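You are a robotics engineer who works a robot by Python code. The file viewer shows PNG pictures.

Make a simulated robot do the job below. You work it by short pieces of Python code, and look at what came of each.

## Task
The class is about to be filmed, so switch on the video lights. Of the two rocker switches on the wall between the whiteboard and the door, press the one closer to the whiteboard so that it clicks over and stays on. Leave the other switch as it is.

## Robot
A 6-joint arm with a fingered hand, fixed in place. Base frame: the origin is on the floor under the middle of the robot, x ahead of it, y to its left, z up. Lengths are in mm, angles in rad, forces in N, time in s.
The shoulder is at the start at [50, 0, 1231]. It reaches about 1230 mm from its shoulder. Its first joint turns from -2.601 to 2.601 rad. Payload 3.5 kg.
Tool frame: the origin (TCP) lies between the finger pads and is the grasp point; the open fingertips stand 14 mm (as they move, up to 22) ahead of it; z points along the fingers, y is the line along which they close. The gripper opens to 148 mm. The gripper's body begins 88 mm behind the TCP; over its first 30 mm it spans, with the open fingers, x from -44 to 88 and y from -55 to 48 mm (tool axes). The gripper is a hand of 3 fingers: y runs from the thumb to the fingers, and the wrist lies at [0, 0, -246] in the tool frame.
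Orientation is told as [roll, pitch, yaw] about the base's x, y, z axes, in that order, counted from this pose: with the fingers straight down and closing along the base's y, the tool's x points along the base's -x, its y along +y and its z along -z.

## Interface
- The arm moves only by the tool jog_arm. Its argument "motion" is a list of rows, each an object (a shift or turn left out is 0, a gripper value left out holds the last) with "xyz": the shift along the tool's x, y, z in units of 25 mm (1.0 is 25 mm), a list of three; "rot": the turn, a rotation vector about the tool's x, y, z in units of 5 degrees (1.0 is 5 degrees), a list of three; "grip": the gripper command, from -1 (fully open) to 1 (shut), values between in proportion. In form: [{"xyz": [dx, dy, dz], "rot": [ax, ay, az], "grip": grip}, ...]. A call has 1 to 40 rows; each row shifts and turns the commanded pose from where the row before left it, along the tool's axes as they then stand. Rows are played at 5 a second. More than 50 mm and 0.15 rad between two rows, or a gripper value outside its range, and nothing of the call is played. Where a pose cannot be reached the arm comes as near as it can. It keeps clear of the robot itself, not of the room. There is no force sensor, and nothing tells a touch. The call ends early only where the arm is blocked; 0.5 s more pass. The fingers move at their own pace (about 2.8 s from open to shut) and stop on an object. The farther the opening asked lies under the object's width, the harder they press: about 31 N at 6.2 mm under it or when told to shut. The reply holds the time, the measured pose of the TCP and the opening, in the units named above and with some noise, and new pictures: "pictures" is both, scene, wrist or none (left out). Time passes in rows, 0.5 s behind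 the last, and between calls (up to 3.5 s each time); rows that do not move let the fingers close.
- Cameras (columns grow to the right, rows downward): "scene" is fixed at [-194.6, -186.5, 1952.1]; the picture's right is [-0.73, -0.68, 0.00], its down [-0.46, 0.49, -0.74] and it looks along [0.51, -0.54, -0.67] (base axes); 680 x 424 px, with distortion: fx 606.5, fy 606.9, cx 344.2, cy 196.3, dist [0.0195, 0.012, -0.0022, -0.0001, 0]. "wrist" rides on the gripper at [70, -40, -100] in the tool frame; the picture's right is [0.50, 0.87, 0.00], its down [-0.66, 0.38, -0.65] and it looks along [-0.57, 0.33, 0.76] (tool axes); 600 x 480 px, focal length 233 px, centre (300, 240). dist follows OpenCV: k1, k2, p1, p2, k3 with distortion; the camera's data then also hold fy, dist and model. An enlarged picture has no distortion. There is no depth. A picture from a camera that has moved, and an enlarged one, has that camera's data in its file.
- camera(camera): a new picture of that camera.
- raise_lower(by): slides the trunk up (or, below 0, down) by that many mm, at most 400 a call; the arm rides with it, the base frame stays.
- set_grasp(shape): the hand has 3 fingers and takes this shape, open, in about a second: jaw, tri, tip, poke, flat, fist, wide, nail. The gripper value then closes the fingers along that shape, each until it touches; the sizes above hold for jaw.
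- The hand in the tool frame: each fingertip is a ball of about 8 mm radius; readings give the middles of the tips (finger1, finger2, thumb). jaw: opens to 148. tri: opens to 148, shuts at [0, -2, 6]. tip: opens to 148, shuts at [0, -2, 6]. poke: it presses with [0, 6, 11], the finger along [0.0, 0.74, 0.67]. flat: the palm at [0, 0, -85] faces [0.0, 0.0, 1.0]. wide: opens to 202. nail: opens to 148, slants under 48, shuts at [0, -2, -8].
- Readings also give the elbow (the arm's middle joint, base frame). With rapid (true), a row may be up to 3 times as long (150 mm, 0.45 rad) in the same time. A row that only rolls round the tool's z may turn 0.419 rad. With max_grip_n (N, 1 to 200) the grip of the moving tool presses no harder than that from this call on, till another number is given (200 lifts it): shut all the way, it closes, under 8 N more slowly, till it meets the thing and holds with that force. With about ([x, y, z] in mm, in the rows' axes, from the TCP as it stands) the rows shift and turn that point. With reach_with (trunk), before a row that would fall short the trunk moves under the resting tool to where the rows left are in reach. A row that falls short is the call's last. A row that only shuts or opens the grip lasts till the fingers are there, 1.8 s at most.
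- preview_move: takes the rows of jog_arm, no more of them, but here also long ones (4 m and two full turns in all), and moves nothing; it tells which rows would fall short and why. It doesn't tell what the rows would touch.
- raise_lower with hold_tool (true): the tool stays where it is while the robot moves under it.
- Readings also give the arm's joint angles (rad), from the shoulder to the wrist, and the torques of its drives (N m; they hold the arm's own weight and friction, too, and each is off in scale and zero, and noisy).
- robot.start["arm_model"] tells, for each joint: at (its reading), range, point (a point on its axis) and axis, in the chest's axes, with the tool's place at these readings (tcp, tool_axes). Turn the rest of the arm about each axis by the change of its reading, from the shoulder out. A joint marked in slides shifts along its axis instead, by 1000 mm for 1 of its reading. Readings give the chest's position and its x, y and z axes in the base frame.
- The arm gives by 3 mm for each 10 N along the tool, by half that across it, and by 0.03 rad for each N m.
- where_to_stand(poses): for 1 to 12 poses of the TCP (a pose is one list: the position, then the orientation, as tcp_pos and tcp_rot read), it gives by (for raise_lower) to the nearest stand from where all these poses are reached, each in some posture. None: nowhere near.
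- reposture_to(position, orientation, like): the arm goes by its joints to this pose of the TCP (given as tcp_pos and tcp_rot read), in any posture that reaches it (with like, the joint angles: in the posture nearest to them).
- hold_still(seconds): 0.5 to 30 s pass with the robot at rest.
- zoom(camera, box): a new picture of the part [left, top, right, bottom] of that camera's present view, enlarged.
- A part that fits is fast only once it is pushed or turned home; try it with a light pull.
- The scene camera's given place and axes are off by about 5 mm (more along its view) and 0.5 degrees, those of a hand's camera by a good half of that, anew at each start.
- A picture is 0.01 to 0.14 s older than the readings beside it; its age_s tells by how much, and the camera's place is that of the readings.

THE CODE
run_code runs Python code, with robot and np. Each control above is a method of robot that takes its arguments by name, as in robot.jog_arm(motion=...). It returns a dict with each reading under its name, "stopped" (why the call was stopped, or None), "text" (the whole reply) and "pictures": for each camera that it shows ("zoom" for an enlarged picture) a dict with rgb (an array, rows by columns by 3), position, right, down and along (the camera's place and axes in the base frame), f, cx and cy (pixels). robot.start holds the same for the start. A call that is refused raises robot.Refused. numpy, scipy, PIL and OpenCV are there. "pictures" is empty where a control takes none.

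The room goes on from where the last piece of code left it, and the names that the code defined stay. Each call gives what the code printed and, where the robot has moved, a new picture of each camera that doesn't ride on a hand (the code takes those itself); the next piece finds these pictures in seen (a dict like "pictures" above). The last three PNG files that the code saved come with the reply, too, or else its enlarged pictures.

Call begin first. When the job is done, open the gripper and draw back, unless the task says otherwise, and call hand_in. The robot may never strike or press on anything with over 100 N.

Request:
begin()

```text
The code runs in /workdir/runs/start0.
t: 0.0
tcp_pos: [771.3, -417.4, 985.5]
tcp_rot: [0.0, 0.0, 0.0]
grip_width: 148.1
shape: jaw
fingertips: [[69.8, 40.5, 5.6], [-71.4, 40.6, 6.1], [-0.6, -81.6, 5.5]]
joint angles: [0.525, 0.0, 0.173, 0.22, 0.0, -1.571, -2.096]
joint torques: [0.12, 0.14, -0.08, 0.13, -0.03, 0.01, 0.03]
elbow: [685.7, -365.6, 1231.8]
trunk travel left (down, up): [-746.0, 224.0]
chest position: [0.1, -0.3, 1230.9]
chest axes: [[1.0, 0.0, 0.0], [0.0, 1.0, 0.0], [0.0, 0.0, 1.0]]
at 0 s; pictures: scene
```

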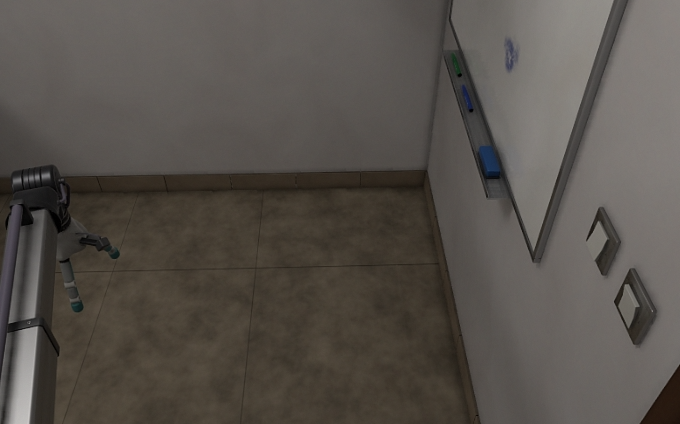

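```python
import json
print({k:v for k,v in robot.start.items() if k not in('pictures','text')})
s=robot.start['pictures']['scene']
print({k:v for k,v in s.items() if k!='rgb'})
from PIL import Image
z=robot.zoom(camera='scene',box=[560,190,680,360])
print({k:v for k,v in z['pictures']['zoom'].items() if k!='rgb'})
Image.fromarray(z['pictures']['zoom']['rgb']).save('z.png')
w=robot.camera(camera='wrist')
print({k:v for k,v in w['pictures']['wrist'].items() if k!='rgb'})
Image.fromarray(w['pictures']['wrist']['rgb']).save('w.png')
```

```text
{'stopped': None, 't': 0.0, 'tcp_pos': [771.3, -417.4, 985.5], 'tcp_rot': [0.0, 0.0, 0.0], 'grip_width': 148.1, 'shape': 'jaw', 'fingertips': [[69.8, 40.5, 5.6], [-71.4, 40.6, 6.1], [-0.6, -81.6, 5.5]], 'joint angles': [0.525, 0.0, 0.173, 0.22, 0.0, -1.571, -2.096], 'joint torques': [0.12, 0.14, -0.08, 0.13, -0.03, 0.01, 0.03], 'elbow': [685.7, -365.6, 1231.8], 'trunk travel left (down, up)': [-746.0, 224.0], 'chest position': [0.1, -0.3, 1230.9], 'chest axes': [[1.0, 0.0, 0.0], [0.0, 1.0, 0.0], [0.0, 0.0, 1.0]], 'arm_model': {'at': [0.52447, 0.0, 0.17349, 0.22026, -0.00017, -1.5708, -2.09527], 'range': [[-2.56563, 2.56563], [0.0, 0.0], [0.0, 0.27925], [0.0, 0.27925], [-2.86234, 2.86234], [-2.00713, 2.00713], [-3.00197, 3.00197]], 'point': [[50.0, 0.0, -109.9], [50.0, 0.0, 0.1], [477.1, -247.1, 0.1], [685.0, -367.4, 0.1], [685.0, -367.4, 0.1], [771.6, -417.5, 0.1], [771.6, -417.5, -64.9]], 'axis': [[0.0, 0.0, -1.0], [0.0, 0.0, 0.0], [0.8656, -0.5008, 0.0], [0.8656, -0.5008, 0.0], [0.8656, -0.5008, 0.0], [-0.5008, -0.8656, 0.0001], [0.0, -0.0001, -1.0]], 'slides': [False, False, True, True, False, False, False], 'tcp': [771.6, -417.5, -245.6], 'tool_axes': [[-1.0, 0.0, 0.0], [0.0, 1.0, -0.0001], [0.0, -0.0001, -1.0]]}}
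{'position': array([-194.6, -186.5, 1952.1]), 'right': array([-0.7304, -0.6831,  0.    ]), 'down': array([-0.4583,  0.4901, -0.7414]), 'along': array([ 0.5064, -0.5415, -0.671 ]), 'f': 606.5, 'cx': 344.2, 'cy': 196.3, 'fy': 606.9, 'dist': array([ 0.0195,  0.012 , -0.0022, -0.0001,  0.    ]), 'model': 'radial', 'age_s': 0.084}
{'position': array([-194.6, -186.5, 1952.1]), 'right': array([-0.7304, -0.6831,  0.    ]), 'down': array([-0.4583,  0.4901, -0.7414]), 'along': array([ 0.5064, -0.5415, -0.671 ]), 'f': 1515.9, 'cx': -241.6, 'cy': 15.1, 'age_s': 0.084}
{'position': array([ 700.9, -457.4, 1085.3]), 'right': array([-5.001e-01,  8.660e-01, -3.000e-04]), 'down': array([0.6554, 0.3787, 0.6534]), 'along': array([ 0.566 ,  0.3265, -0.757 ]), 'f': 233.4, 'cx': 300.0, 'cy': 240.0, 'age_s': 0.079}
at 0 s; pictures: z.png, w.png
```

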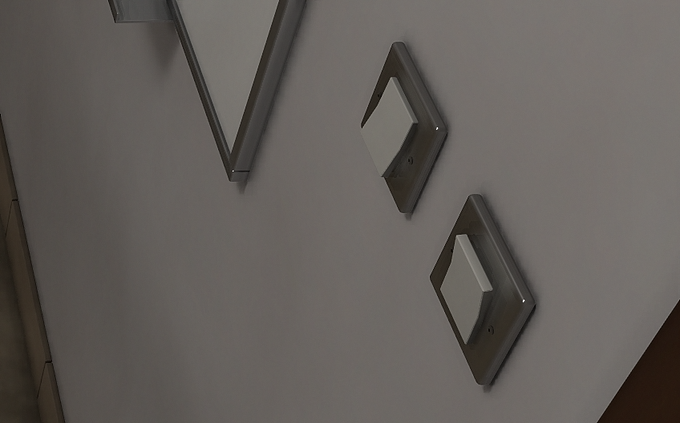

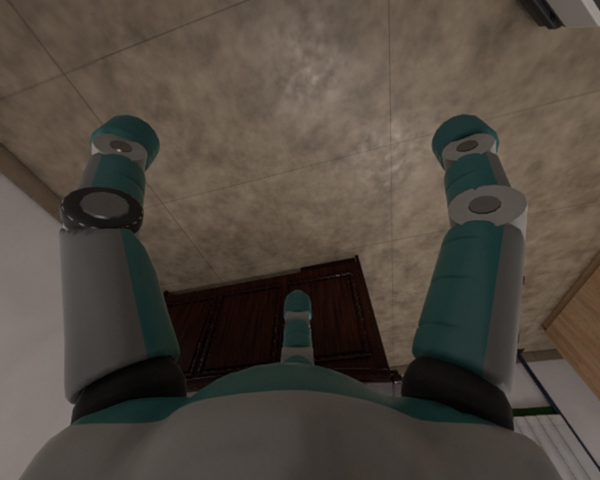

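```python
import cv2
def ray(p,u,v):
    if 'dist' in p and p.get('dist') is not None:
        K=np.array([[p['f'],0,p['cx']],[0,p.get('fy',p['f']),p['cy']],[0,0,1]])
        x,y=cv2.undistortPoints(np.array([[[u,v]]],float),K,np.array(p['dist']))[0,0]
    else:
        x=(u-p['cx'])/p['f'];y=(v-p['cy'])/p.get('fy',p['f'])
    d=np.array(p['along'])+x*np.array(p['right'])+y*np.array(p['down'])
    return np.array(p['position'],float),d/np.linalg.norm(d)
def onz(p,u,v,z=0):
    o,d=ray(p,u,v);return o+d*(z-o[2])/d[2]
for uv in [(425,187),(470,420),(100,192),(256,267),(440,264),(243,420)]:
    print(uv,onz(s,*uv))
def bright(rgb,g=1.8):
    return np.clip(rgb.astype(float)*g,0,255).astype(np.uint8)
z1=robot.zoom(camera='scene',box=[560,200,660,280])['pictures']['zoom']
z2=robot.zoom(camera='scene',box=[585,265,680,350])['pictures']['zoom']
Image.fromarray(bright(z1['rgb'])).save('z1.png');Image.fromarray(bright(z2['rgb'])).save('z2.png')
Image.fromarray(bright(s['rgb'])).resize((1360,848),Image.LANCZOS).save('s.png')
for z in (z1,z2):print({k:v for k,v in z.items() if k!='rgb'},z['rgb'].shape)
```

```text
(425, 187) [ 1.03681770e+03 -2.08026049e+03 -2.27373675e-13]
(470, 420) [  191.04546296 -1225.54591117     0.        ]
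(100, 192) [ 2.15751260e+03 -9.80004270e+02  2.27373675e-13]
(256, 267) [ 1246.60168196 -1178.94409478     0.        ]
(440, 264) [ 6.85701273e+02 -1.72663750e+03 -2.27373675e-13]
(243, 420) [ 755.08776384 -697.81989882    0.        ]
{'position': array([-194.6, -186.5, 1952.1]), 'right': array([-0.7304, -0.6831,  0.    ]), 'down': array([-0.4583,  0.4901, -0.7414]), 'along': array([ 0.5064, -0.5415, -0.671 ]), 'f': 3216.7, 'cx': -1063.6, 'cy': -20.4, 'age_s': 0.084} (423, 680, 3)
{'position': array([-194.6, -186.5, 1952.1]), 'right': array([-0.7304, -0.6831,  0.    ]), 'down': array([-0.4583,  0.4901, -0.7414]), 'along': array([ 0.5064, -0.5415, -0.671 ]), 'f': 3031.8, 'cx': -1093.6, 'cy': -343.1, 'age_s': 0.084} (423, 680, 3)
at 0 s; pictures: z1.png, z2.png, s.png
```

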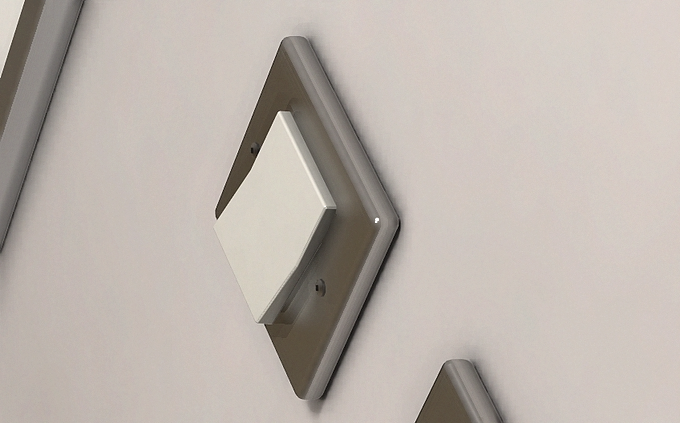

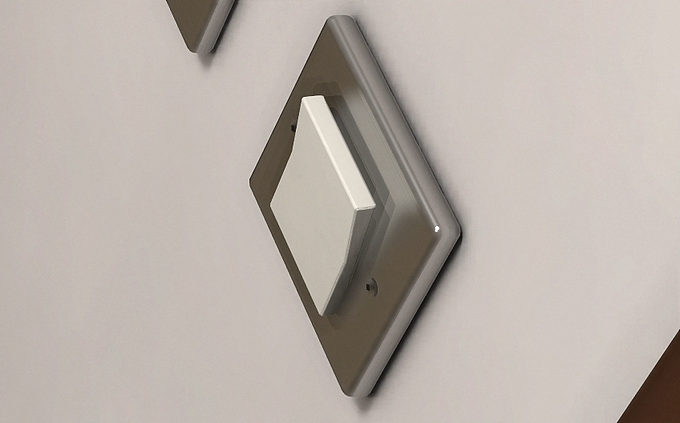

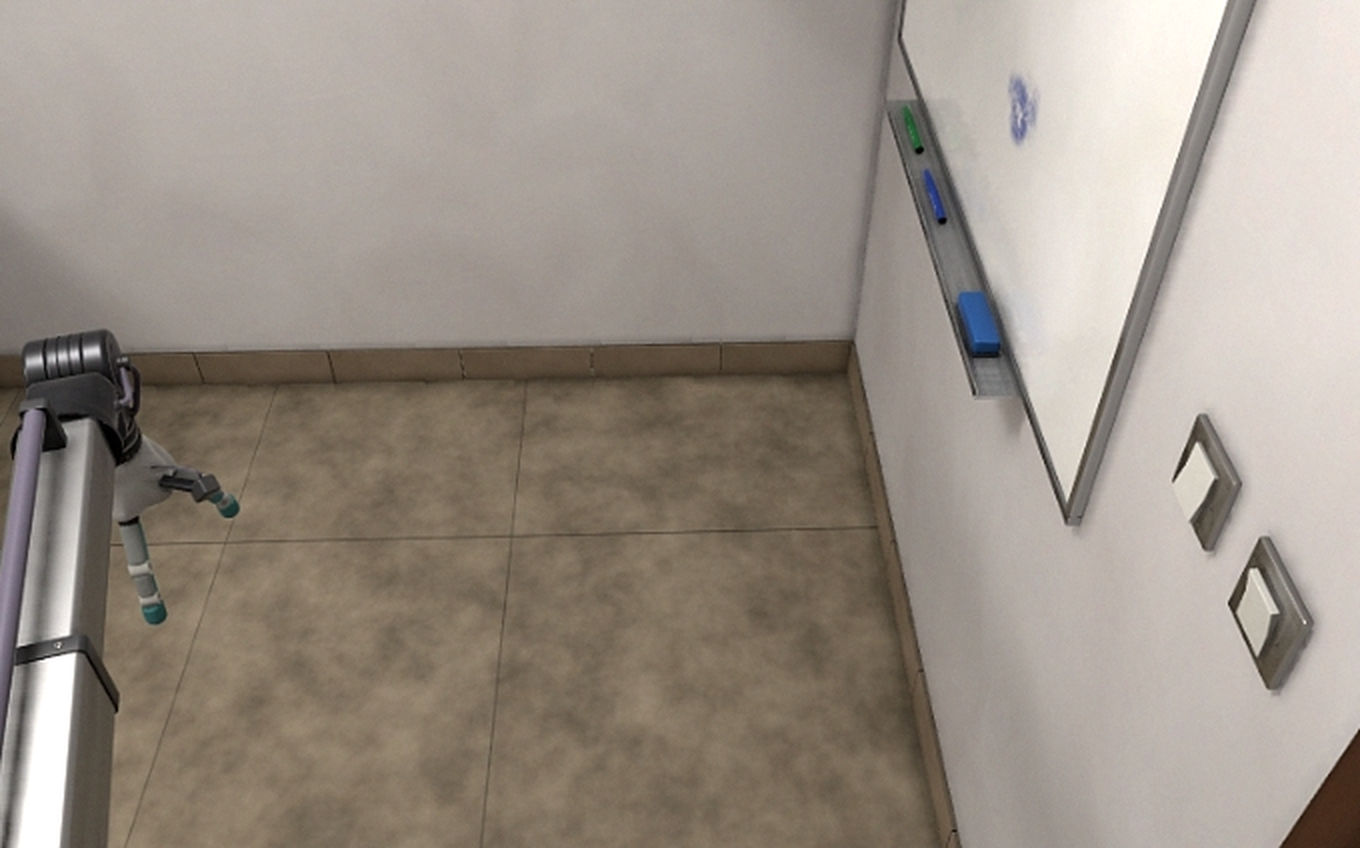

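```python
zf=robot.zoom(camera='scene',box=[400,160,520,424])['pictures']['zoom']
Image.fromarray(bright(zf['rgb'])).save('zf.png')
print({k:v for k,v in zf.items() if k!='rgb'},zf['rgb'].shape)
A=onz(s,425,187);B=onz(s,470,420)
t=(B-A)/np.linalg.norm(B-A);n=np.array([t[1],-t[0],0]);print(t,n,n@A)
def onplane(p,u,v,n,d0):
    o,d=ray(p,u,v);return o+d*(d0-n@o)/(n@d)
d0=n@A-10
for name,z,pts in (('t',z1,[(298,36),(401,222),(316,398),(215,215)]),('o',z2,[(348,16),(463,235),(362,398)])):
    for uv in pts:
        P=onplane(z,*uv,n,d0);print(name,uv,P.round(1),round(t@P,1))
```

```text
{'position': array([-194.6, -186.5, 1952.1]), 'right': array([-0.7304, -0.6831,  0.    ]), 'down': array([-0.4583,  0.4901, -0.7414]), 'along': array([ 0.5064, -0.5415, -0.671 ]), 'f': 973.9, 'cx': 154.2, 'cy': 58.1, 'age_s': 0.084} (423, 680, 3)
[-7.03378598e-01  7.10815411e-01  1.89093198e-16] [0.71081541 0.7033786  0.        ] -726.2247051892659
t (298, 36) [    4.4 -1051.1  1232.7] -750.3
t (401, 222) [ -57.6 -988.5 1237.4] -662.1
t (316, 398) [ -55.2 -990.9 1151.2] -665.5
t (215, 215) [    9.8 -1056.6  1140.2] -757.9
o (348, 16) [ -95.6 -950.1 1235.2] -608.1
o (463, 235) [-155.9 -889.2 1237.5] -522.4
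o (362, 398) [-153.5 -891.6 1150.6] -525.8
at 0 s; pictures: zf.png
```

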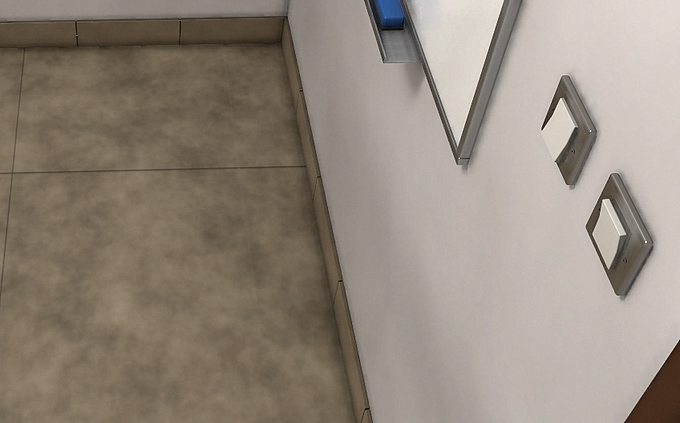

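```python
r=robot.set_grasp(shape='poke');print(r['text'])
w=robot.camera(camera='wrist')['pictures']['wrist']
Image.fromarray(bright(w['rgb'],1.4)).save('w.png')
z=robot.zoom(camera='scene',box=[0,160,180,340])['pictures']['zoom']
Image.fromarray(bright(z['rgb'])).save('z.png')
from scipy.spatial.transform import Rotation as Ro
R0=np.diag([-1.,1,-1])
def Rof(rpy): return Ro.from_euler('xyz',rpy).as_matrix()@R0
def rpy(R): return Ro.from_matrix(R@R0.T).as_euler('xyz')
up=np.array([0,0,1.]);f=-n
a=np.arctan2(.74,.67)
zt=np.cos(a)*f-np.sin(a)*up; yt=np.sin(a)*f+np.cos(a)*up; xt=np.cross(yt,zt)
Rp=np.c_[xt,yt,zt];print(Rp,rpy(Rp))
C=np.array([-26,-1020,1193.])
print(robot.where_to_stand(poses=[list(C+n*d+up*-15)+list(rpy(Rp)) for d in (200,100,10)])['text'])
```

```text
t: 1.6
tcp_pos: [771.3, -417.4, 985.5]
tcp_rot: [0.0, 0.0, 0.0]
grip_width: 0.0
shape: poke
fingertips: [[15.0, 8.1, -29.8], [-14.2, 9.6, -30.6], [0.0, 1.6, 5.8]]
joint angles: [0.525, 0.0, 0.173, 0.22, 0.0, -1.571, -2.096]
joint torques: [0.06, 0.11, 0.03, 0.13, -0.03, 0.02, 0.02]
elbow: [685.7, -365.6, 1231.8]
trunk travel left (down, up): [-746.0, 224.0]
chest position: [0.1, -0.3, 1230.9]
chest axes: [[1.0, 0.0, 0.0], [0.0, 1.0, 0.0], [0.0, 0.0, 1.0]]
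[[ 7.03378598e-01 -5.26926333e-01 -4.77081950e-01]
 [-7.10815411e-01 -5.21413436e-01 -4.72090543e-01]
 [-2.77555756e-17  6.71175587e-01 -7.41298409e-01]] [0.7357935  0.         2.35093584]
by: None
at 2 s; pictures: scene, w.png, z.png
```

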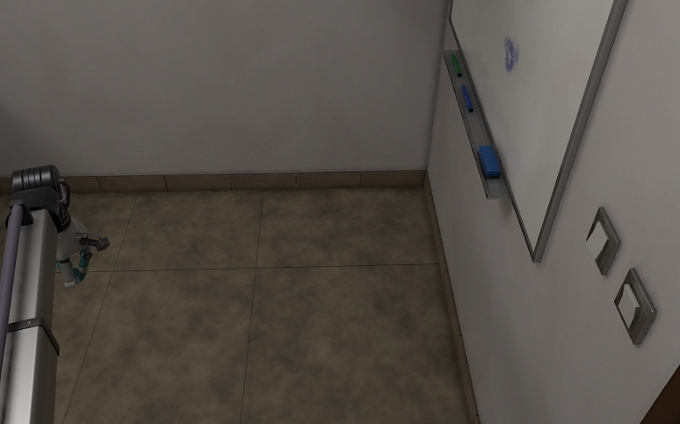

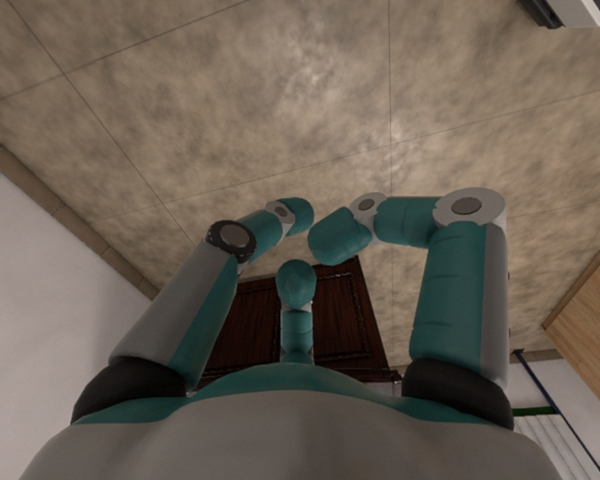

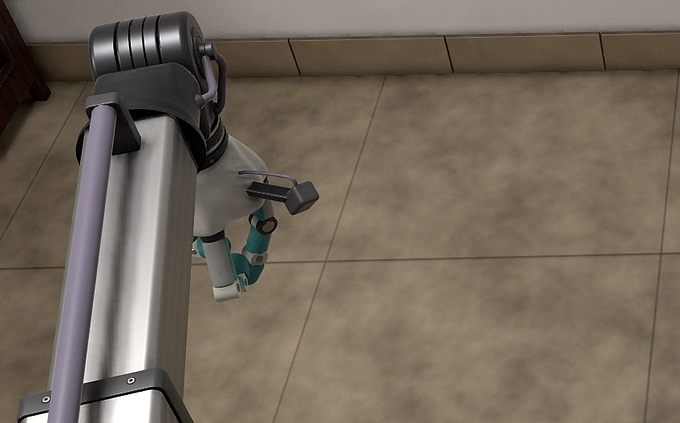

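```python
M=robot.start['arm_model']
def fk(q,chest):
    R=np.eye(3);p=np.zeros(3)
    for i in range(7):
        ax=np.array(M['axis'][i]);pt=np.array(M['point'][i]);dq=q[i]-M['at'][i]
        if np.linalg.norm(ax)<.5: continue
        ax=ax/np.linalg.norm(ax)
        if M['slides'][i]: Ri=np.eye(3);pi=ax*dq*1000
        else:
            Ri=Ro.from_rotvec(ax*dq).as_matrix();pi=pt-Ri@pt
        p=p+R@pi;R=R@Ri
    return R@np.array(M['tcp'])+p+np.array(chest), R@np.array(M['tool_axes']).T
from scipy.optimize import least_squares
Rw=np.c_[np.cross(up,f),up,f]
def ik(P,R,x0):
    def q(x): return [x[0],0,x[1]/2,x[1]/2,x[2],x[3],x[4]]
    def res(x):
        p,Rr=fk(q(x),[0,0,x[5]*1000]);return np.r_[(p-P)/300,Ro.from_matrix(Rr@R.T).as_rotvec()]
    o=least_squares(res,x0);return o.x,o.cost
Pg=C+n*250;Pg[2]=1231
xg,c=ik(Pg,Rw,[1.2,.3,-1.57,-1.2,-1.57,1.231]);print(xg,c)
print(ik(C+n*20,Rw,xg))
def rows_from(poses,P,R,grip=None):
    rows=[]
    for P2,R2 in poses:
        d=R.T@(P2-P);rv=Ro.from_matrix(R.T@R2).as_rotvec()
        row={'xyz':[float(v) for v in d/25],'rot':[float(v) for v in np.degrees(rv)/5]}
        rows.append(row);P,R=P2,R2
    return rows
x0=np.array([.5245,.39375,0,-1.5708,-2.0953,1.231])
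poses=[]
N=36
for k in range(1,N+1):
    u=k/N;u=u*u*(3-2*u)
    x=x0+(xg-x0)*u
    poses.append(fk([x[0],0,x[1]/2,x[1]/2,x[2],x[3],x[4]],[0,0,1231]))
for P,R in poses[::4]+poses[-1:]:print(P.round(),round(n@P+737))
rows=rows_from(poses,np.array(r['tcp_pos']),Rof(r['tcp_rot']))
print(max(np.linalg.norm(x['xyz'])*25 for x in rows),max(np.radians(np.linalg.norm(x['rot'])*5) for x in rows))
print(robot.preview_move(motion=rows)['text'])
```

```text
[ 1.18023791  0.28606838 -1.57088086 -1.18123471  1.57083244  1.23089028] 1.9740943884927433e-23
(array([ 1.43609118,  0.40080082, -1.57088315, -0.92538144,  1.57083704,
        1.19289028]), np.float64(2.285783888652963e-24))
[ 771. -419.  985.] 990
[ 746. -459.  986.] 944
[ 689. -536.  993.] 849
[ 602. -629. 1013.] 722
[ 495. -716. 1049.] 585
[ 382. -781. 1098.] 459
[ 282. -820. 1151.] 360
[ 206. -838. 1195.] 294
[ 162. -843. 1224.] 259
[ 152. -844. 1231.] 251
36.08495317793684 0.17485886880778403
every row is in reach
fingertips at the last pose, as now bent (base frame): [[184.0, -833.0, 1239.0], [164.0, -811.0, 1240.0], [148.0, -848.0, 1233.0]]
at 2 s; pictures: scene
```

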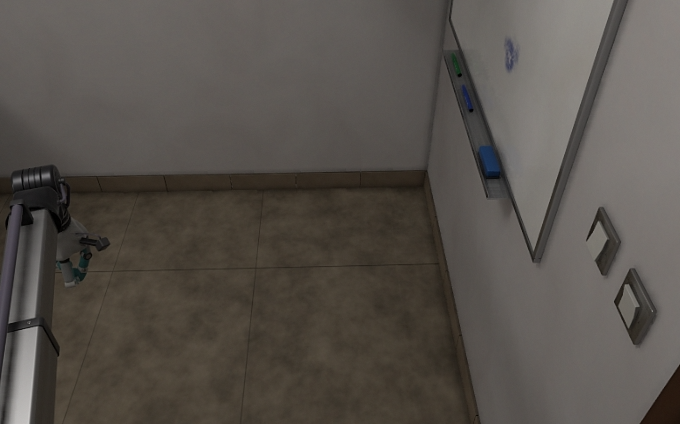

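```python
poses=[];N=60
for k in range(1,N+1):
    u=k/N;u=u*u*(3-2*u)
    x=x0+(xg-x0)*u
    poses.append(fk([x[0],0,x[1]/2,x[1]/2,x[2],x[3],x[4]],[0,0,1231]))
rows=rows_from(poses,np.array(r['tcp_pos']),Rof(r['tcp_rot']))
r=robot.jog_arm(motion=rows[:30]);print(r['text'])
if not r['stopped']:
    r=robot.jog_arm(motion=rows[30:]);print(r['text'])
w1=robot.camera(camera='wrist')['pictures']['wrist']
Image.fromarray(bright(w1['rgb'],1.4)).save('w.png')
print(rpy(Rw))
```

```text
t: 8.1
tcp_pos: [466.5, -736.9, 1059.5]
tcp_rot: [-0.073, -0.801, -2.051]
grip_width: 0.0
shape: poke
fingertips: [[17.9, 9.0, -32.4], [-15.9, 9.7, -33.6], [0.0, -0.5, 6.0]]
joint angles: [0.852, 0.0, 0.15, 0.192, -0.785, -1.375, -0.262]
joint torques: [-0.37, 0.12, -0.37, -0.51, -0.97, 0.14, -0.01]
elbow: [499.7, -513.0, 1233.6]
joints allow a turn about the tool's z of: [3.142, -2.618]
trunk travel left (down, up): [-746.0, 224.0]
chest position: [0.2, -0.4, 1230.8]
chest axes: [[1.0, 0.0, -0.0001], [0.0, 1.0, 0.0001], [0.0001, -0.0001, 1.0]]
t: 14.6
tcp_pos: [150.7, -843.0, 1231.8]
tcp_rot: [1.568, -0.004, 2.353]
grip_width: 0.0
shape: poke
fingertips: [[17.9, 9.0, -32.4], [-15.9, 9.7, -33.6], [0.0, -0.5, 6.0]]
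joint angles: [1.18, 0.0, 0.124, 0.162, -1.569, -1.18, 1.567]
joint torques: [-0.52, 0.13, 0.52, 0.68, -1.05, -0.06, -0.02]
elbow: [287.8, -578.1, 1230.0]
joints allow a turn about the tool's z of: [1.396, -4.538]
trunk travel left (down, up): [-746.0, 224.0]
chest position: [0.1, -0.4, 1230.8]
chest axes: [[1.0, 0.0, 0.0], [0.0, 1.0, 0.0001], [0.0, -0.0001, 1.0]]
[1.57079633 0.         2.35093584]
at 15 s; pictures: scene, w.png
```

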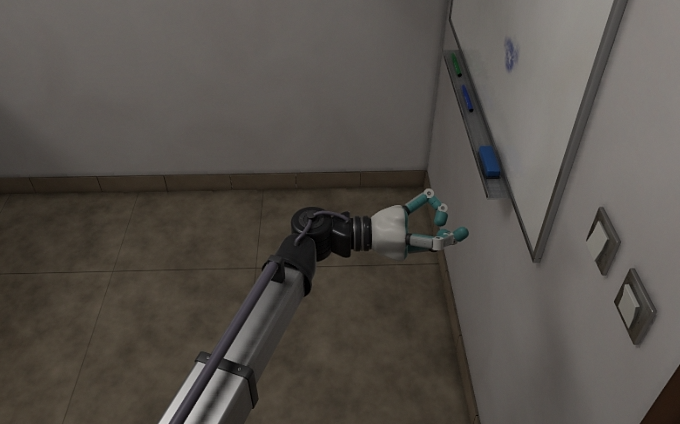

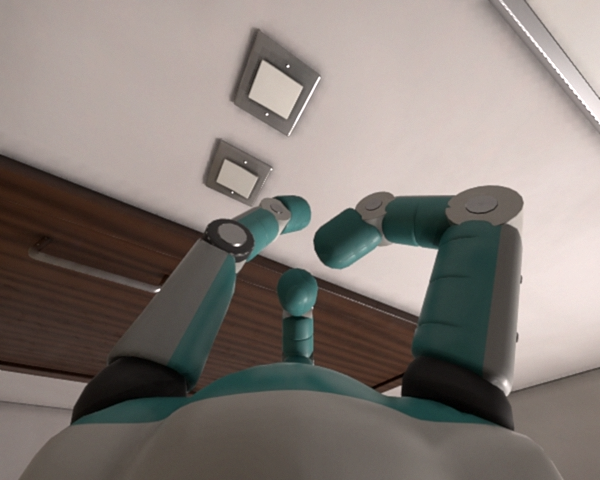

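```python
wz1=robot.zoom(camera='wrist',box=[210,20,340,145])['pictures']['zoom']
Image.fromarray(bright(wz1['rgb'],1.3)).save('wz1.png')
wz2=robot.zoom(camera='wrist',box=[190,125,290,215])['pictures']['zoom']
Image.fromarray(bright(wz2['rgb'],1.3)).save('wz2.png')
for z in (wz1,wz2):print({k:v for k,v in z.items() if k!='rgb'},z['rgb'].shape)
sz=robot.zoom(camera='scene',box=[400,180,510,280])['pictures']['zoom']
Image.fromarray(bright(sz['rgb'])).save('sz.png')
print({k:v for k,v in sz.items() if k!='rgb'})
```

```text
{'position': array([ 271.2, -820.8, 1190.7]), 'right': array([ 0.3539, -0.3567,  0.8645]), 'down': array([0.0035, 0.9249, 0.3802]), 'along': array([-0.9353, -0.1315,  0.3287]), 'f': 896.1, 'cx': 396.0, 'cy': 844.8, 'age_s': 0.085} (480, 600, 3)
{'position': array([ 271.2, -820.8, 1190.7]), 'right': array([ 0.3539, -0.3567,  0.8645]), 'down': array([0.0035, 0.9249, 0.3802]), 'along': array([-0.9353, -0.1315,  0.3287]), 'f': 1244.6, 'cx': 620.0, 'cy': 613.3, 'age_s': 0.085} (480, 600, 3)
{'position': array([-194.6, -186.5, 1952.1]), 'right': array([-0.7304, -0.6831,  0.    ]), 'down': array([-0.4583,  0.4901, -0.7414]), 'along': array([ 0.5064, -0.5415, -0.671 ]), 'f': 2570.0, 'cx': -129.0, 'cy': 68.8, 'age_s': 0.091}
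at 15 s; pictures: wz1.png, wz2.png, sz.png
```

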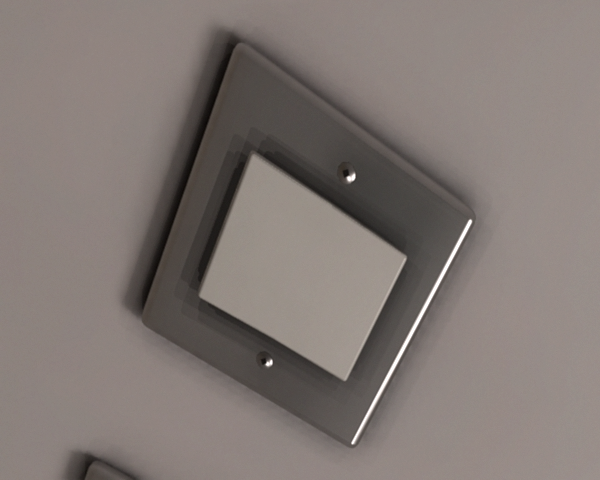

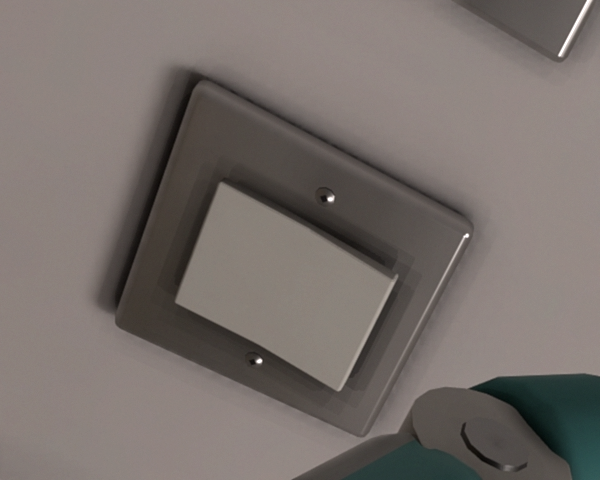

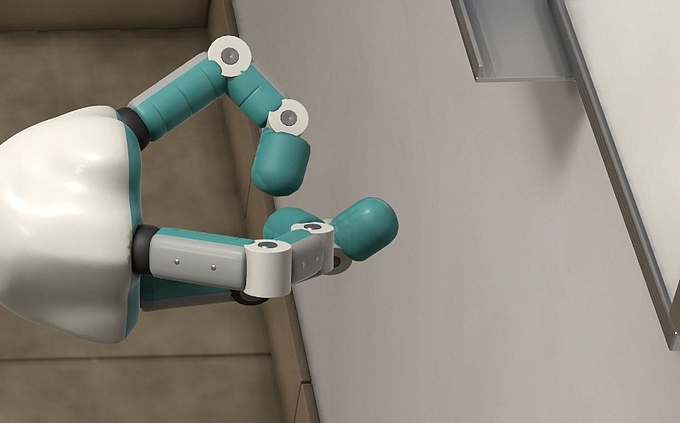

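```python
def tri(obs):
    A=np.zeros((3,3));b=np.zeros(3);L=[]
    for p,u,v in obs:
        o,d=ray(p,u,v);Q=np.eye(3)-np.outer(d,d);A+=Q;b+=Q@o;L.append((o,Q))
    P=np.linalg.solve(A,b);return P,[round(float(np.linalg.norm(Q@(P-o))),1) for o,Q in L]
def wc(P): return np.array([t@P,P[2],n@P]).round(1)  # along wall (to door), height, off wall
def proj(p,P):
    d=P-p['position'];z=d@p['along'];return np.array([p['cx']+p['f']*(d@p['right'])/z,p['cy']+p['f']*(d@p['down'])/z])
pts={'T screw wb':[(z1,254,149),(wz1,346,173)],'T screw door':[(z1,319,288),(wz1,265,360)],
'T top wb':[(z1,278,112),(wz1,406,257)],'T top door':[(z1,326,208),(wz1,346,380)],
'T bot wb':[(z1,214,226),(wz1,252,153)],'T bot door':[(z1,257,322),(wz1,200,296)],
'O screw wb':[(z2,295,127),(wz2,325,197)],'O screw door':[(z2,371,287),(wz2,254,360)],
'O top wb':[(z2,303,97),(wz2,394,279)],'O top door':[(z2,356,209),(wz2,340,390)],
'O bot wb':[(z2,271,205),(wz2,221,183)],'O bot door':[(z2,322,316),(wz2,176,301)]}
for k,o in pts.items():
    P,e=tri(o);print(k,P.round(1),wc(P),e)
tip=np.array(r['tcp_pos'])+Rof(r['tcp_rot'])@np.array(r['fingertips'][2])
print(wc(tip),proj(sz,tip),proj(w1,tip))
```

```text
T screw wb [    3.4 -1044.4  1188.3] [-744.8 1188.3 -732.2] [1.6, 1.6]
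T screw door [  -40.4 -1001.5  1187.9] [-683.4 1187.9 -733.2] [2.5, 2.5]
T top wb [   -1.3 -1035.8  1215.3] [-735.3 1215.3 -729.4] [1.8, 1.8]
T top door [  -32.  -1006.2  1215.3] [-692.7 1215.3 -730.5] [2.4, 2.4]
T bot wb [    3.3 -1031.3  1161.5] [-735.4 1161.5 -723. ] [1.9, 1.9]
T bot door [  -27.2 -1001.1  1161.7] [-692.5 1161.7 -723.5] [2.4, 2.4]
O screw wb [ -95.7 -947.  1187.7] [-605.8 1187.7 -734.2] [2.5, 2.5]
O screw door [-140.  -903.6 1187.6] [-543.8 1187.6 -735.1] [2.9, 2.9]
O top wb [ -95.6 -934.3 1214.2] [-596.8 1214.2 -725.1] [2.8, 2.8]
O top door [-126.3 -903.6 1214.4] [-553.4 1214.4 -725.3] [3.1, 3.1]
O bot wb [-100.7 -938.  1160.5] [-595.9 1160.5 -731.3] [2.8, 2.8]
O bot door [-131.5 -908.1 1160.2] [-552.9 1160.2 -732.2] [3.1, 3.1]
[-705.2 1231.3 -491.8] [383.51266952 206.38098072] [300.62799628 223.48037072]
at 15 s; pictures: none, as the robot has not moved
```

```python
r=robot.raise_lower(by=-61);print(r['text'])
def W(a,z,d): return t*a+up*z+n*d
def goto(P,R=None,step=15,**kw):
    global r
    R=Rw if R is None else R
    P0=np.array(r['tcp_pos']);Rc=Rof(r['tcp_rot'])
    N=max(1,int(np.ceil(np.linalg.norm(P-P0)/step)))
    rv=Ro.from_matrix(Rc.T@R).as_rotvec()
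    poses=[(P0+(P-P0)*k/N,Rc@Ro.from_rotvec(rv*k/N).as_matrix()) for k in range(1,N+1)]
    r=robot.jog_arm(motion=rows_from(poses,P0,Rc),**kw)
    tip=np.array(r['tcp_pos'])+Rof(r['tcp_rot'])@np.array(r['fingertips'][2])
    print('tcp',wc(np.array(r['tcp_pos'])),'tip',wc(tip),r['tcp_rot'],r['fingertips'][2],r['joint torques'],r['stopped'])
    return r
goto(W(-714,1170,-725+14+70))
wz3=robot.zoom(camera='wrist',box=[170,40,420,260])['pictures']['zoom']
Image.fromarray(bright(wz3['rgb'],1.4)).save('wz3.png')
sz=robot.zoom(camera='scene',box=[520,190,660,310])['pictures']['zoom']
Image.fromarray(bright(sz['rgb'])).save('sz.png')
print(r['text'])
```

```text
t: 15.9
tcp_pos: [152.2, -844.2, 1170.0]
tcp_rot: [1.57, -0.004, 2.353]
grip_width: 0.0
shape: poke
fingertips: [[17.9, 9.0, -32.4], [-15.9, 9.7, -33.6], [0.0, -0.5, 6.0]]
joint angles: [1.18, 0.0, 0.124, 0.162, -1.571, -1.18, 1.567]
joint torques: [0.02, 0.12, 0.21, 0.23, -1.05, 0.01, -0.01]
elbow: [285.8, -582.3, 1170.6]
trunk travel left (down, up): [-685.0, 285.0]
chest position: [-0.2, -0.7, 1170.0]
chest axes: [[1.0, 0.0, 0.0], [0.0, 1.0, 0.0], [0.0, 0.0, 1.0]]
tcp [-713.2 1169.2 -640.6] tip [-713.2 1168.7 -646.6] [1.569, 0.005, 2.35] [0.0, -0.5, 6.0] [-0.23, 0.12, 0.01, -0.05, -1.05, 0.0, 0.04] None
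t: 18.9
tcp_pos: [46.3, -957.6, 1169.2]
tcp_rot: [1.569, 0.005, 2.35]
grip_width: 0.0
shape: poke
fingertips: [[17.9, 9.0, -32.4], [-15.9, 9.7, -33.6], [0.0, -0.5, 6.0]]
joint angles: [1.356, 0.0, 0.162, 0.201, -1.567, -1.005, 1.574]
joint torques: [-0.23, 0.12, 0.01, -0.05, -1.05, 0.0, 0.04]
elbow: [200.3, -687.4, 1170.3]
joints allow a turn about the tool's z of: [1.396, -4.538]
trunk travel left (down, up): [-685.0, 285.0]
chest position: [-0.2, -0.7, 1170.1]
chest axes: [[1.0, 0.0, 0.0], [0.0, 1.0, 0.0001], [0.0, -0.0001, 1.0]]
at 19 s; pictures: scene, wz3.png, sz.png
```

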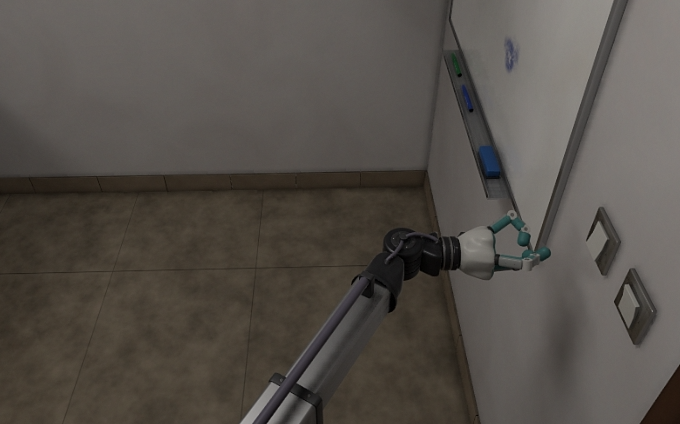

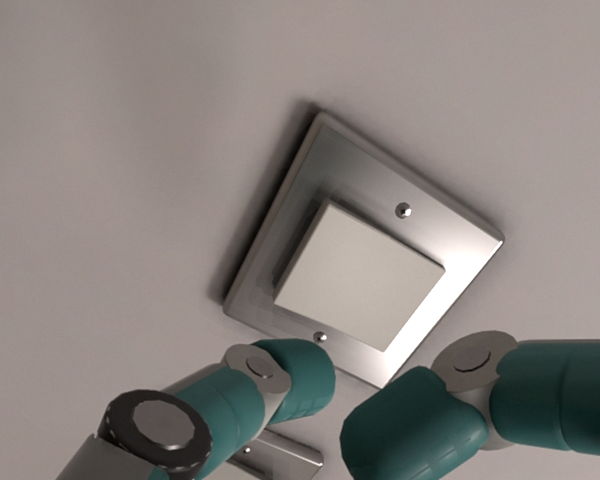

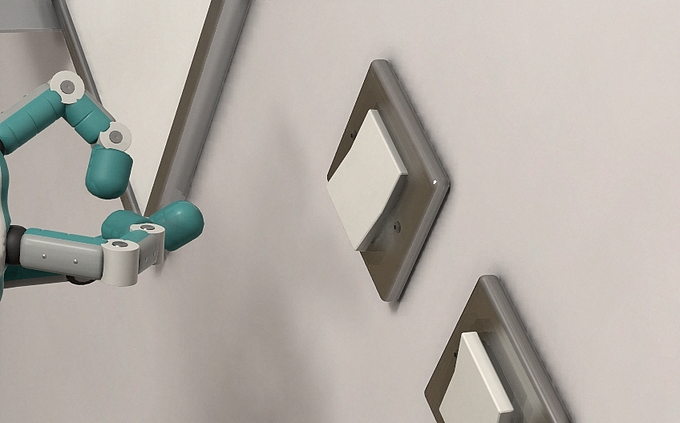

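```python
new={'T screw wb':(403,210),'T screw door':(320,337),'T top wb':(444,269),'T top door':(383,351),'T bot wb':(330,203),'T bot door':(274,302)}
for k,uv in new.items():
    P,e=tri(pts[k]+[(wz3,*uv)]);P2,e2=tri([pts[k][1],(wz3,*uv)]);P3,e3=tri([pts[k][0],(wz3,*uv)])
    print(k,wc(P),e,'| wrist only',wc(P2),e2,'| scene+near',wc(P3),e3)
tip=np.array(r['tcp_pos'])+Rof(r['tcp_rot'])@np.array(r['fingertips'][2])
print(proj(sz,tip),proj(wz3,tip))
P,e=tri([(sz,183,220),(wz3,298,377)]);print(wc(P),e,wc(tip))
```

```text
T screw wb [-745.7 1187.6 -733. ] [1.8, 1.9, 1.2] | wrist only [-745.2 1189.4 -741.2] [0.0, 0.0] | scene+near [-746.  1186.2 -733. ] [1.1, 1.1]
T screw door [-684.5 1187.5 -734.1] [3.1, 2.1, 1.7] | wrist only [-683.2 1189.6 -740.8] [0.1, 0.1] | scene+near [-684.8 1186.  -734. ] [2.2, 2.2]
T top wb [-736.3 1214.2 -730.6] [1.9, 2.4, 1.5] | wrist only [-735.3 1217.4 -740.6] [0.2, 0.2] | scene+near [-736.8 1212.4 -730.6] [0.8, 0.8]
T top door [-693.7 1214.6 -731.5] [2.8, 2.5, 1.5] | wrist only [-692.2 1217.5 -739.2] [0.3, 0.3] | scene+near [-694.1 1212.8 -731.5] [1.7, 1.7]
T bot wb [-736.4 1161.1 -723.7] [2.5, 1.7, 1.4] | wrist only [-736.1 1162.3 -730.7] [0.2, 0.2] | scene+near [-736.6 1159.9 -723.6] [1.8, 1.8]
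T bot door [-693.6 1161.2 -724.5] [3.1, 2.1, 1.7] | wrist only [-692.1 1162.6 -732.1] [0.1, 0.1] | scene+near [-693.9 1159.7 -724.4] [2.2, 2.2]
[192.69651475 207.6764573 ] [313.60152719 396.44878035]
[-715.8 1160.2 -644.9] [2.3, 2.3] [-713.2 1168.7 -646.6]
at 19 s; pictures: none, as the robot has not moved
```

```python
r=robot.raise_lower(by=8)
goto(W(-714,1178,-725+14+18),step=10)
wz4=robot.zoom(camera='wrist',box=[220,110,400,270])['pictures']['zoom']
Image.fromarray(bright(wz4['rgb'],1.4)).save('wz4.png')
sz4=robot.zoom(camera='scene',box=[550,200,650,285])['pictures']['zoom']
Image.fromarray(bright(sz4['rgb'])).save('sz.png')
tip=np.array(r['tcp_pos'])+Rof(r['tcp_rot'])@np.array(r['fingertips'][2])
print(proj(sz4,tip),proj(wz4,tip),sz4['f'],wz4['f'])
```

```text
tcp [-713.6 1177.4 -693.5] tip [-713.6 1176.9 -699.5] [1.575, -0.004, 2.35] [0.0, -0.5, 6.0] [0.23, 0.12, 0.33, 0.39, -1.1, 0.06, 0.08] None
[236.74323684 223.53507285] [259.65304097 335.00557471] 3028.6 700.1
at 22 s; pictures: scene, wz4.png, sz.png
```

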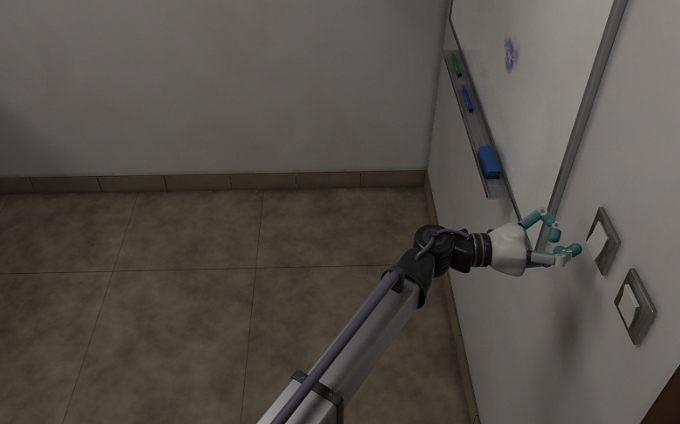

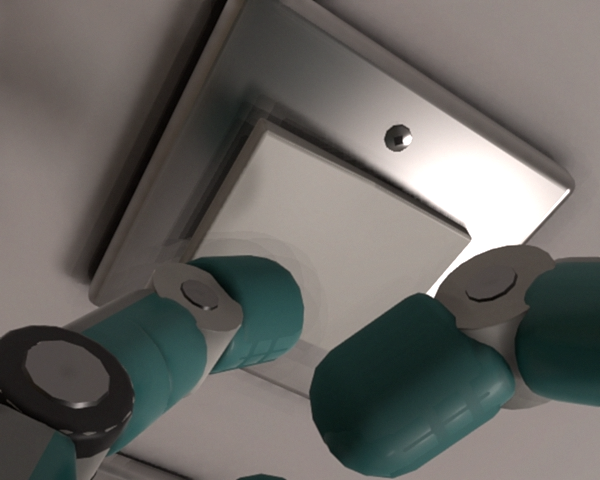

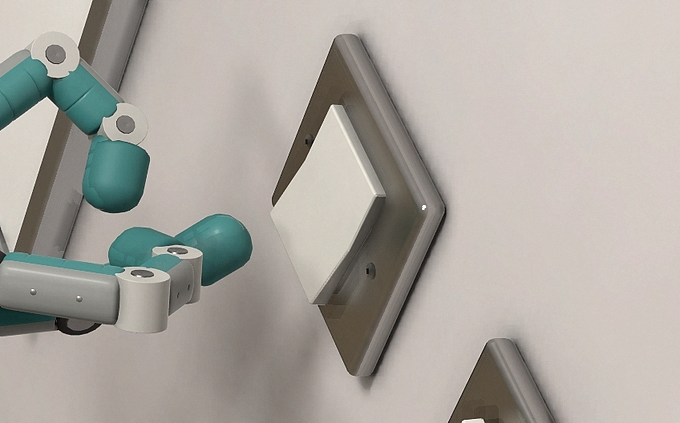

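```python
for k,o in {'tip':[(sz4,223,242),(wz4,252,306)],'bot wb':[(sz4,271,212),(wz4,264,122)],'top wb':[(sz4,333,105),(wz4,470,238)],'screw wb':[(sz4,309,141),(wz4,398,138)]}.items():
    P,e=tri(o);print(k,wc(P),e)
print(wc(tri([(wz1,346,173),(wz4,398,138)])[0]),wc(tri([(wz1,252,153),(wz4,264,122)])[0]))
```

```text
tip [-716.6 1169.6 -698.1] [3.7, 3.7]
bot wb [-738.6 1160.  -724.6] [3.0, 3.0]
top wb [-737.9 1213.6 -731.1] [2.4, 2.4]
screw wb [-747.1 1187.  -733.2] [2.6, 2.6]
[-746.7 1189.9 -737.7] [-736.7 1162.9 -733.7]
at 22 s; pictures: none, as the robot has not moved
```

```python
def look(tag=''):
    a=robot.zoom(camera='wrist',box=[220,110,400,270])['pictures']['zoom']
    b=robot.zoom(camera='scene',box=[560,200,650,285])['pictures']['zoom']
    Image.fromarray(bright(a['rgb'],1.4)).save('wz%s.png'%tag);Image.fromarray(bright(b['rgb'])).save('sz%s.png'%tag)
    return a,b
goto(W(-714,1177.5,-712),step=4)
look();
```

```text
tcp [-714.8 1177.7 -712.8] tip [-714.8 1177.2 -718.8] [1.573, 0.005, 2.352] [0.0, -0.5, 6.0] [0.08, 0.13, -0.1, -0.26, -1.01, 0.02, 0.03] None
at 23 s; pictures: scene, wz.png, sz.png
```

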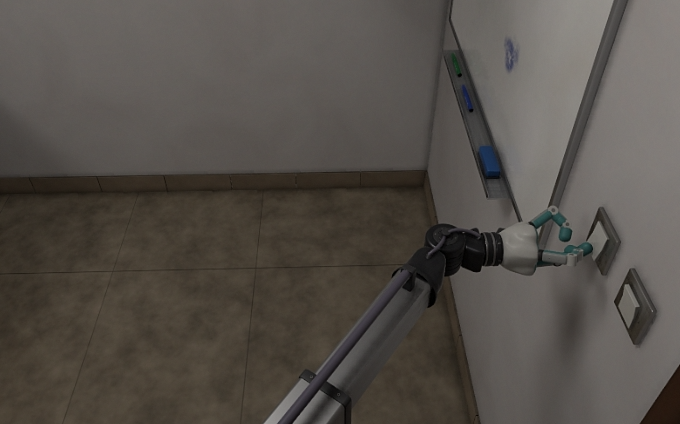

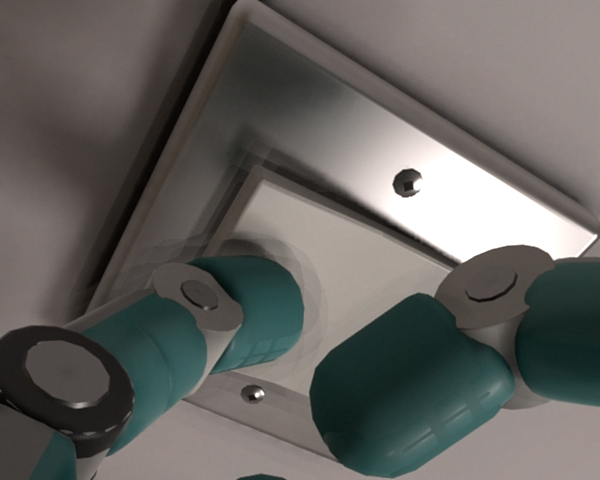

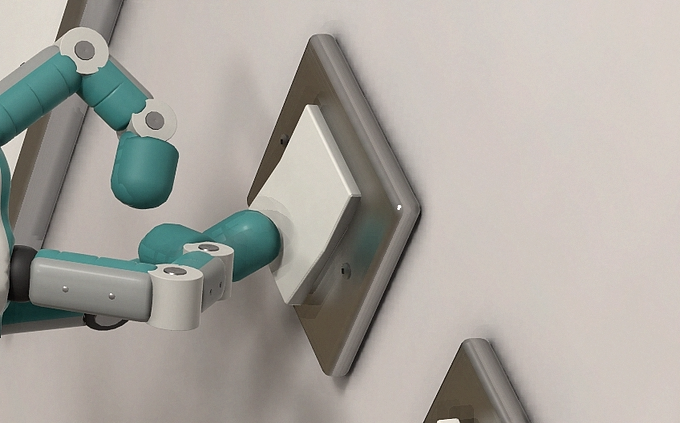

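```python
def push(mm,nrows=4):
    global r
    r=robot.jog_arm(motion=[{'xyz':[0,0,mm/25/nrows]}]*nrows)
    print('tcp',wc(np.array(r['tcp_pos'])),r['tcp_rot'],r['fingertips'][2],r['joint torques'],r['stopped'])
push(4);look();
```

```text
tcp [-713.8 1177.4 -714.5] [1.573, 0.005, 2.352] [0.0, -0.5, 6.0] [0.16, 0.12, 0.28, 0.33, -0.97, 0.01, 0.04] None
at 25 s; pictures: scene, wz.png, sz.png
```

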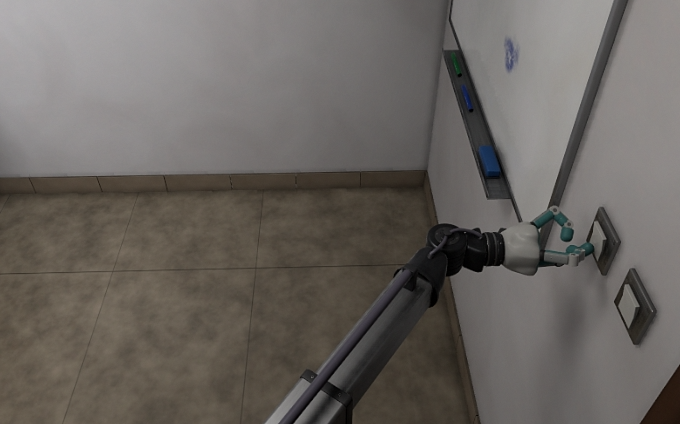

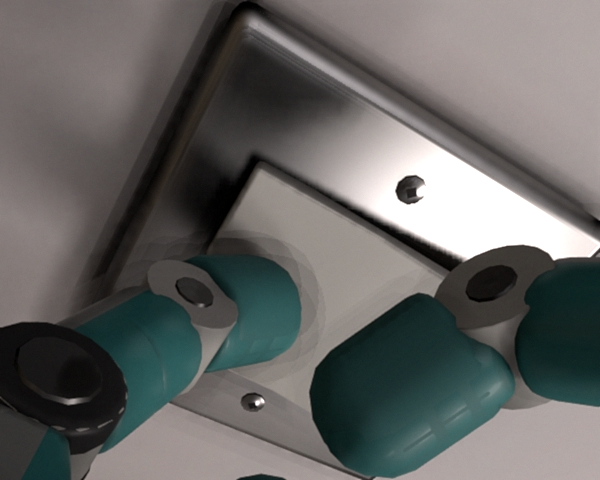

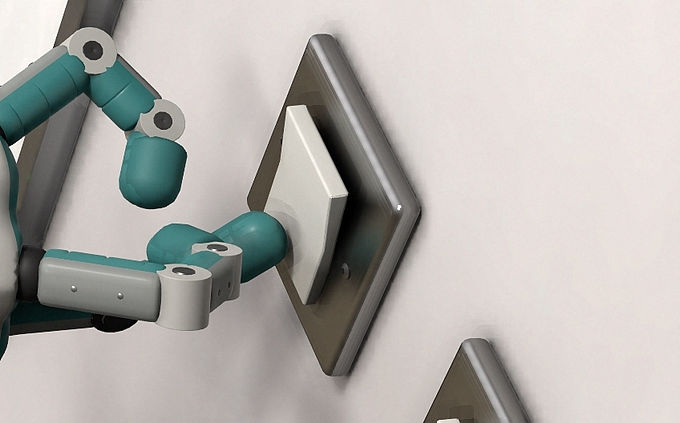

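```python
push(-20,4);push(-200,10)
r=robot.set_grasp(shape='jaw');print(r['grip_width'],r['fingertips'])
r=robot.hold_still(seconds=5)
print(wc(np.array(r['tcp_pos'])),r['grip_width'])
b=robot.zoom(camera='scene',box=[560,190,680,360])['pictures']['zoom']
Image.fromarray(bright(b['rgb'],1.5)).save('sz.png')
w=robot.camera(camera='wrist')['pictures']['wrist']
Image.fromarray(bright(w['rgb'],1.3)).save('w.png')
```

```text
tcp [-713.9 1178.  -695.6] [1.573, 0.003, 2.352] [0.0, -0.5, 6.0] [0.4, 0.12, 0.4, 0.35, -1.04, 0.02, 0.05] None
tcp [-714.5 1178.7 -576.5] [1.574, 0.004, 2.351] [0.0, -0.5, 6.0] [0.47, 0.1, 0.21, 0.29, -1.1, 0.01, 0.04] None
145.6 [[68.5, 40.1, 5.2], [-69.4, 39.6, 6.0], [0.0, -80.5, 5.5]]
[-714.5 1178.8 -576.7] 146.9
at 34 s; pictures: scene, sz.png, w.png
```

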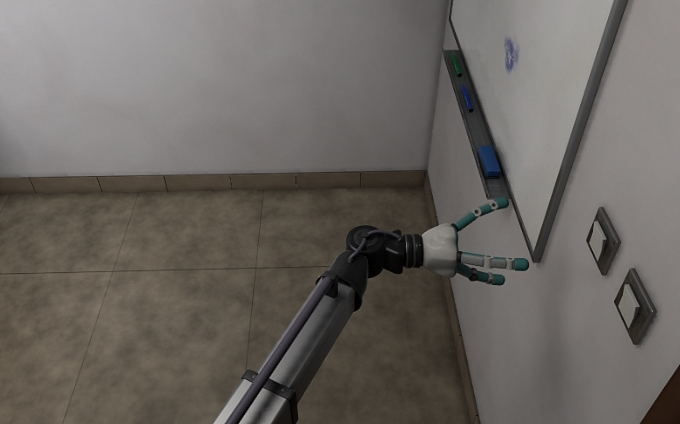

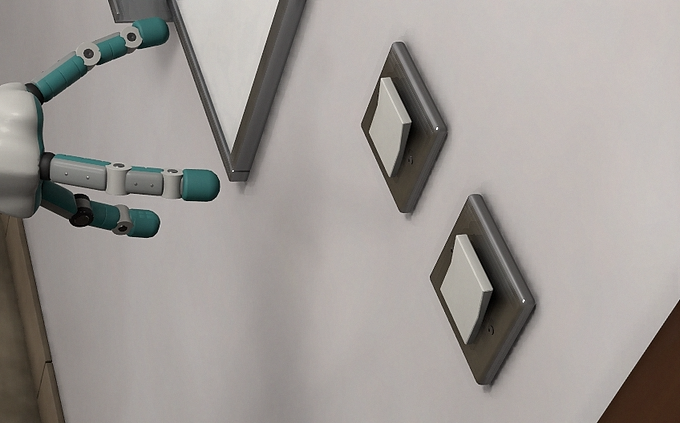

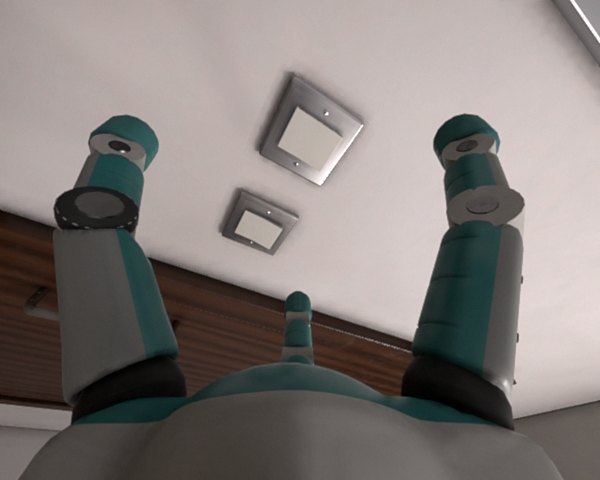

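```python
print(r['text'])
rows=[{'xyz':[0,0,-0.4]}]*8
pv=robot.preview_move(motion=rows);print(pv['text'])
if 'every row is in reach' in pv['text']:
    r=robot.jog_arm(motion=rows);print(r['text']);print(wc(np.array(r['tcp_pos'])))
b=robot.zoom(camera='scene',box=[560,190,680,360])['pictures']['zoom']
Image.fromarray(bright(b['rgb'],1.5)).save('sz.png')
```

```text
t: 33.5
tcp_pos: [92.6, -913.5, 1178.8]
tcp_rot: [1.574, 0.004, 2.351]
grip_width: 146.9
shape: jaw
fingertips: [[71.1, 41.2, 5.9], [-70.6, 40.8, 6.6], [-0.1, -82.2, 6.0]]
joint angles: [1.285, 0.0, 0.148, 0.183, -1.574, -1.077, 1.578]
joint torques: [0.01, 0.14, 0.11, 0.44, -1.09, 0.01, 0.04]
elbow: [237.5, -645.7, 1178.2]
trunk travel left (down, up): [-693.0, 277.0]
chest position: [-0.5, 0.5, 1176.4]
chest axes: [[1.0, 0.0, 0.0], [0.0, 1.0, 0.0001], [0.0, -0.0001, 1.0]]
every row is in reach
fingertips at the last pose, as now bent (base frame): [[196.0, -912.0, 1218.0], [96.0, -811.0, 1218.0], [147.0, -862.0, 1095.0]]
t: 35.6
tcp_pos: [150.4, -858.7, 1178.1]
tcp_rot: [1.574, 0.004, 2.351]
grip_width: 146.9
shape: jaw
fingertips: [[71.1, 41.2, 5.9], [-70.6, 40.8, 6.6], [-0.1, -82.2, 6.0]]
joint angles: [1.189, 0.0, 0.131, 0.166, -1.576, -1.173, 1.578]
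joint torques: [-0.55, 0.14, -0.21, -0.3, -1.18, -0.13, 0.01]
elbow: [288.5, -589.9, 1179.2]
joints allow a turn about the tool's z of: [1.396, -4.538]
trunk travel left (down, up): [-693.0, 277.0]
chest position: [-0.6, 0.4, 1176.4]
chest axes: [[1.0, 0.0, 0.0001], [0.0, 1.0, 0.0002], [-0.0001, -0.0002, 1.0]]
[-716.2 1178.1 -497.1]
at 36 s; pictures: scene, sz.png
```

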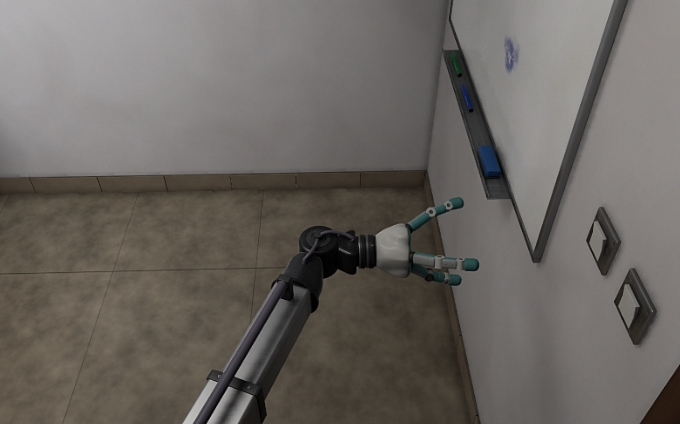

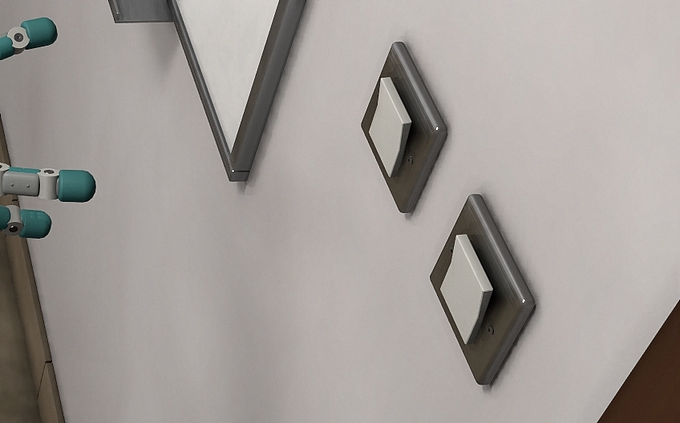

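Request:
hand_in()

```text
Handed in.
```

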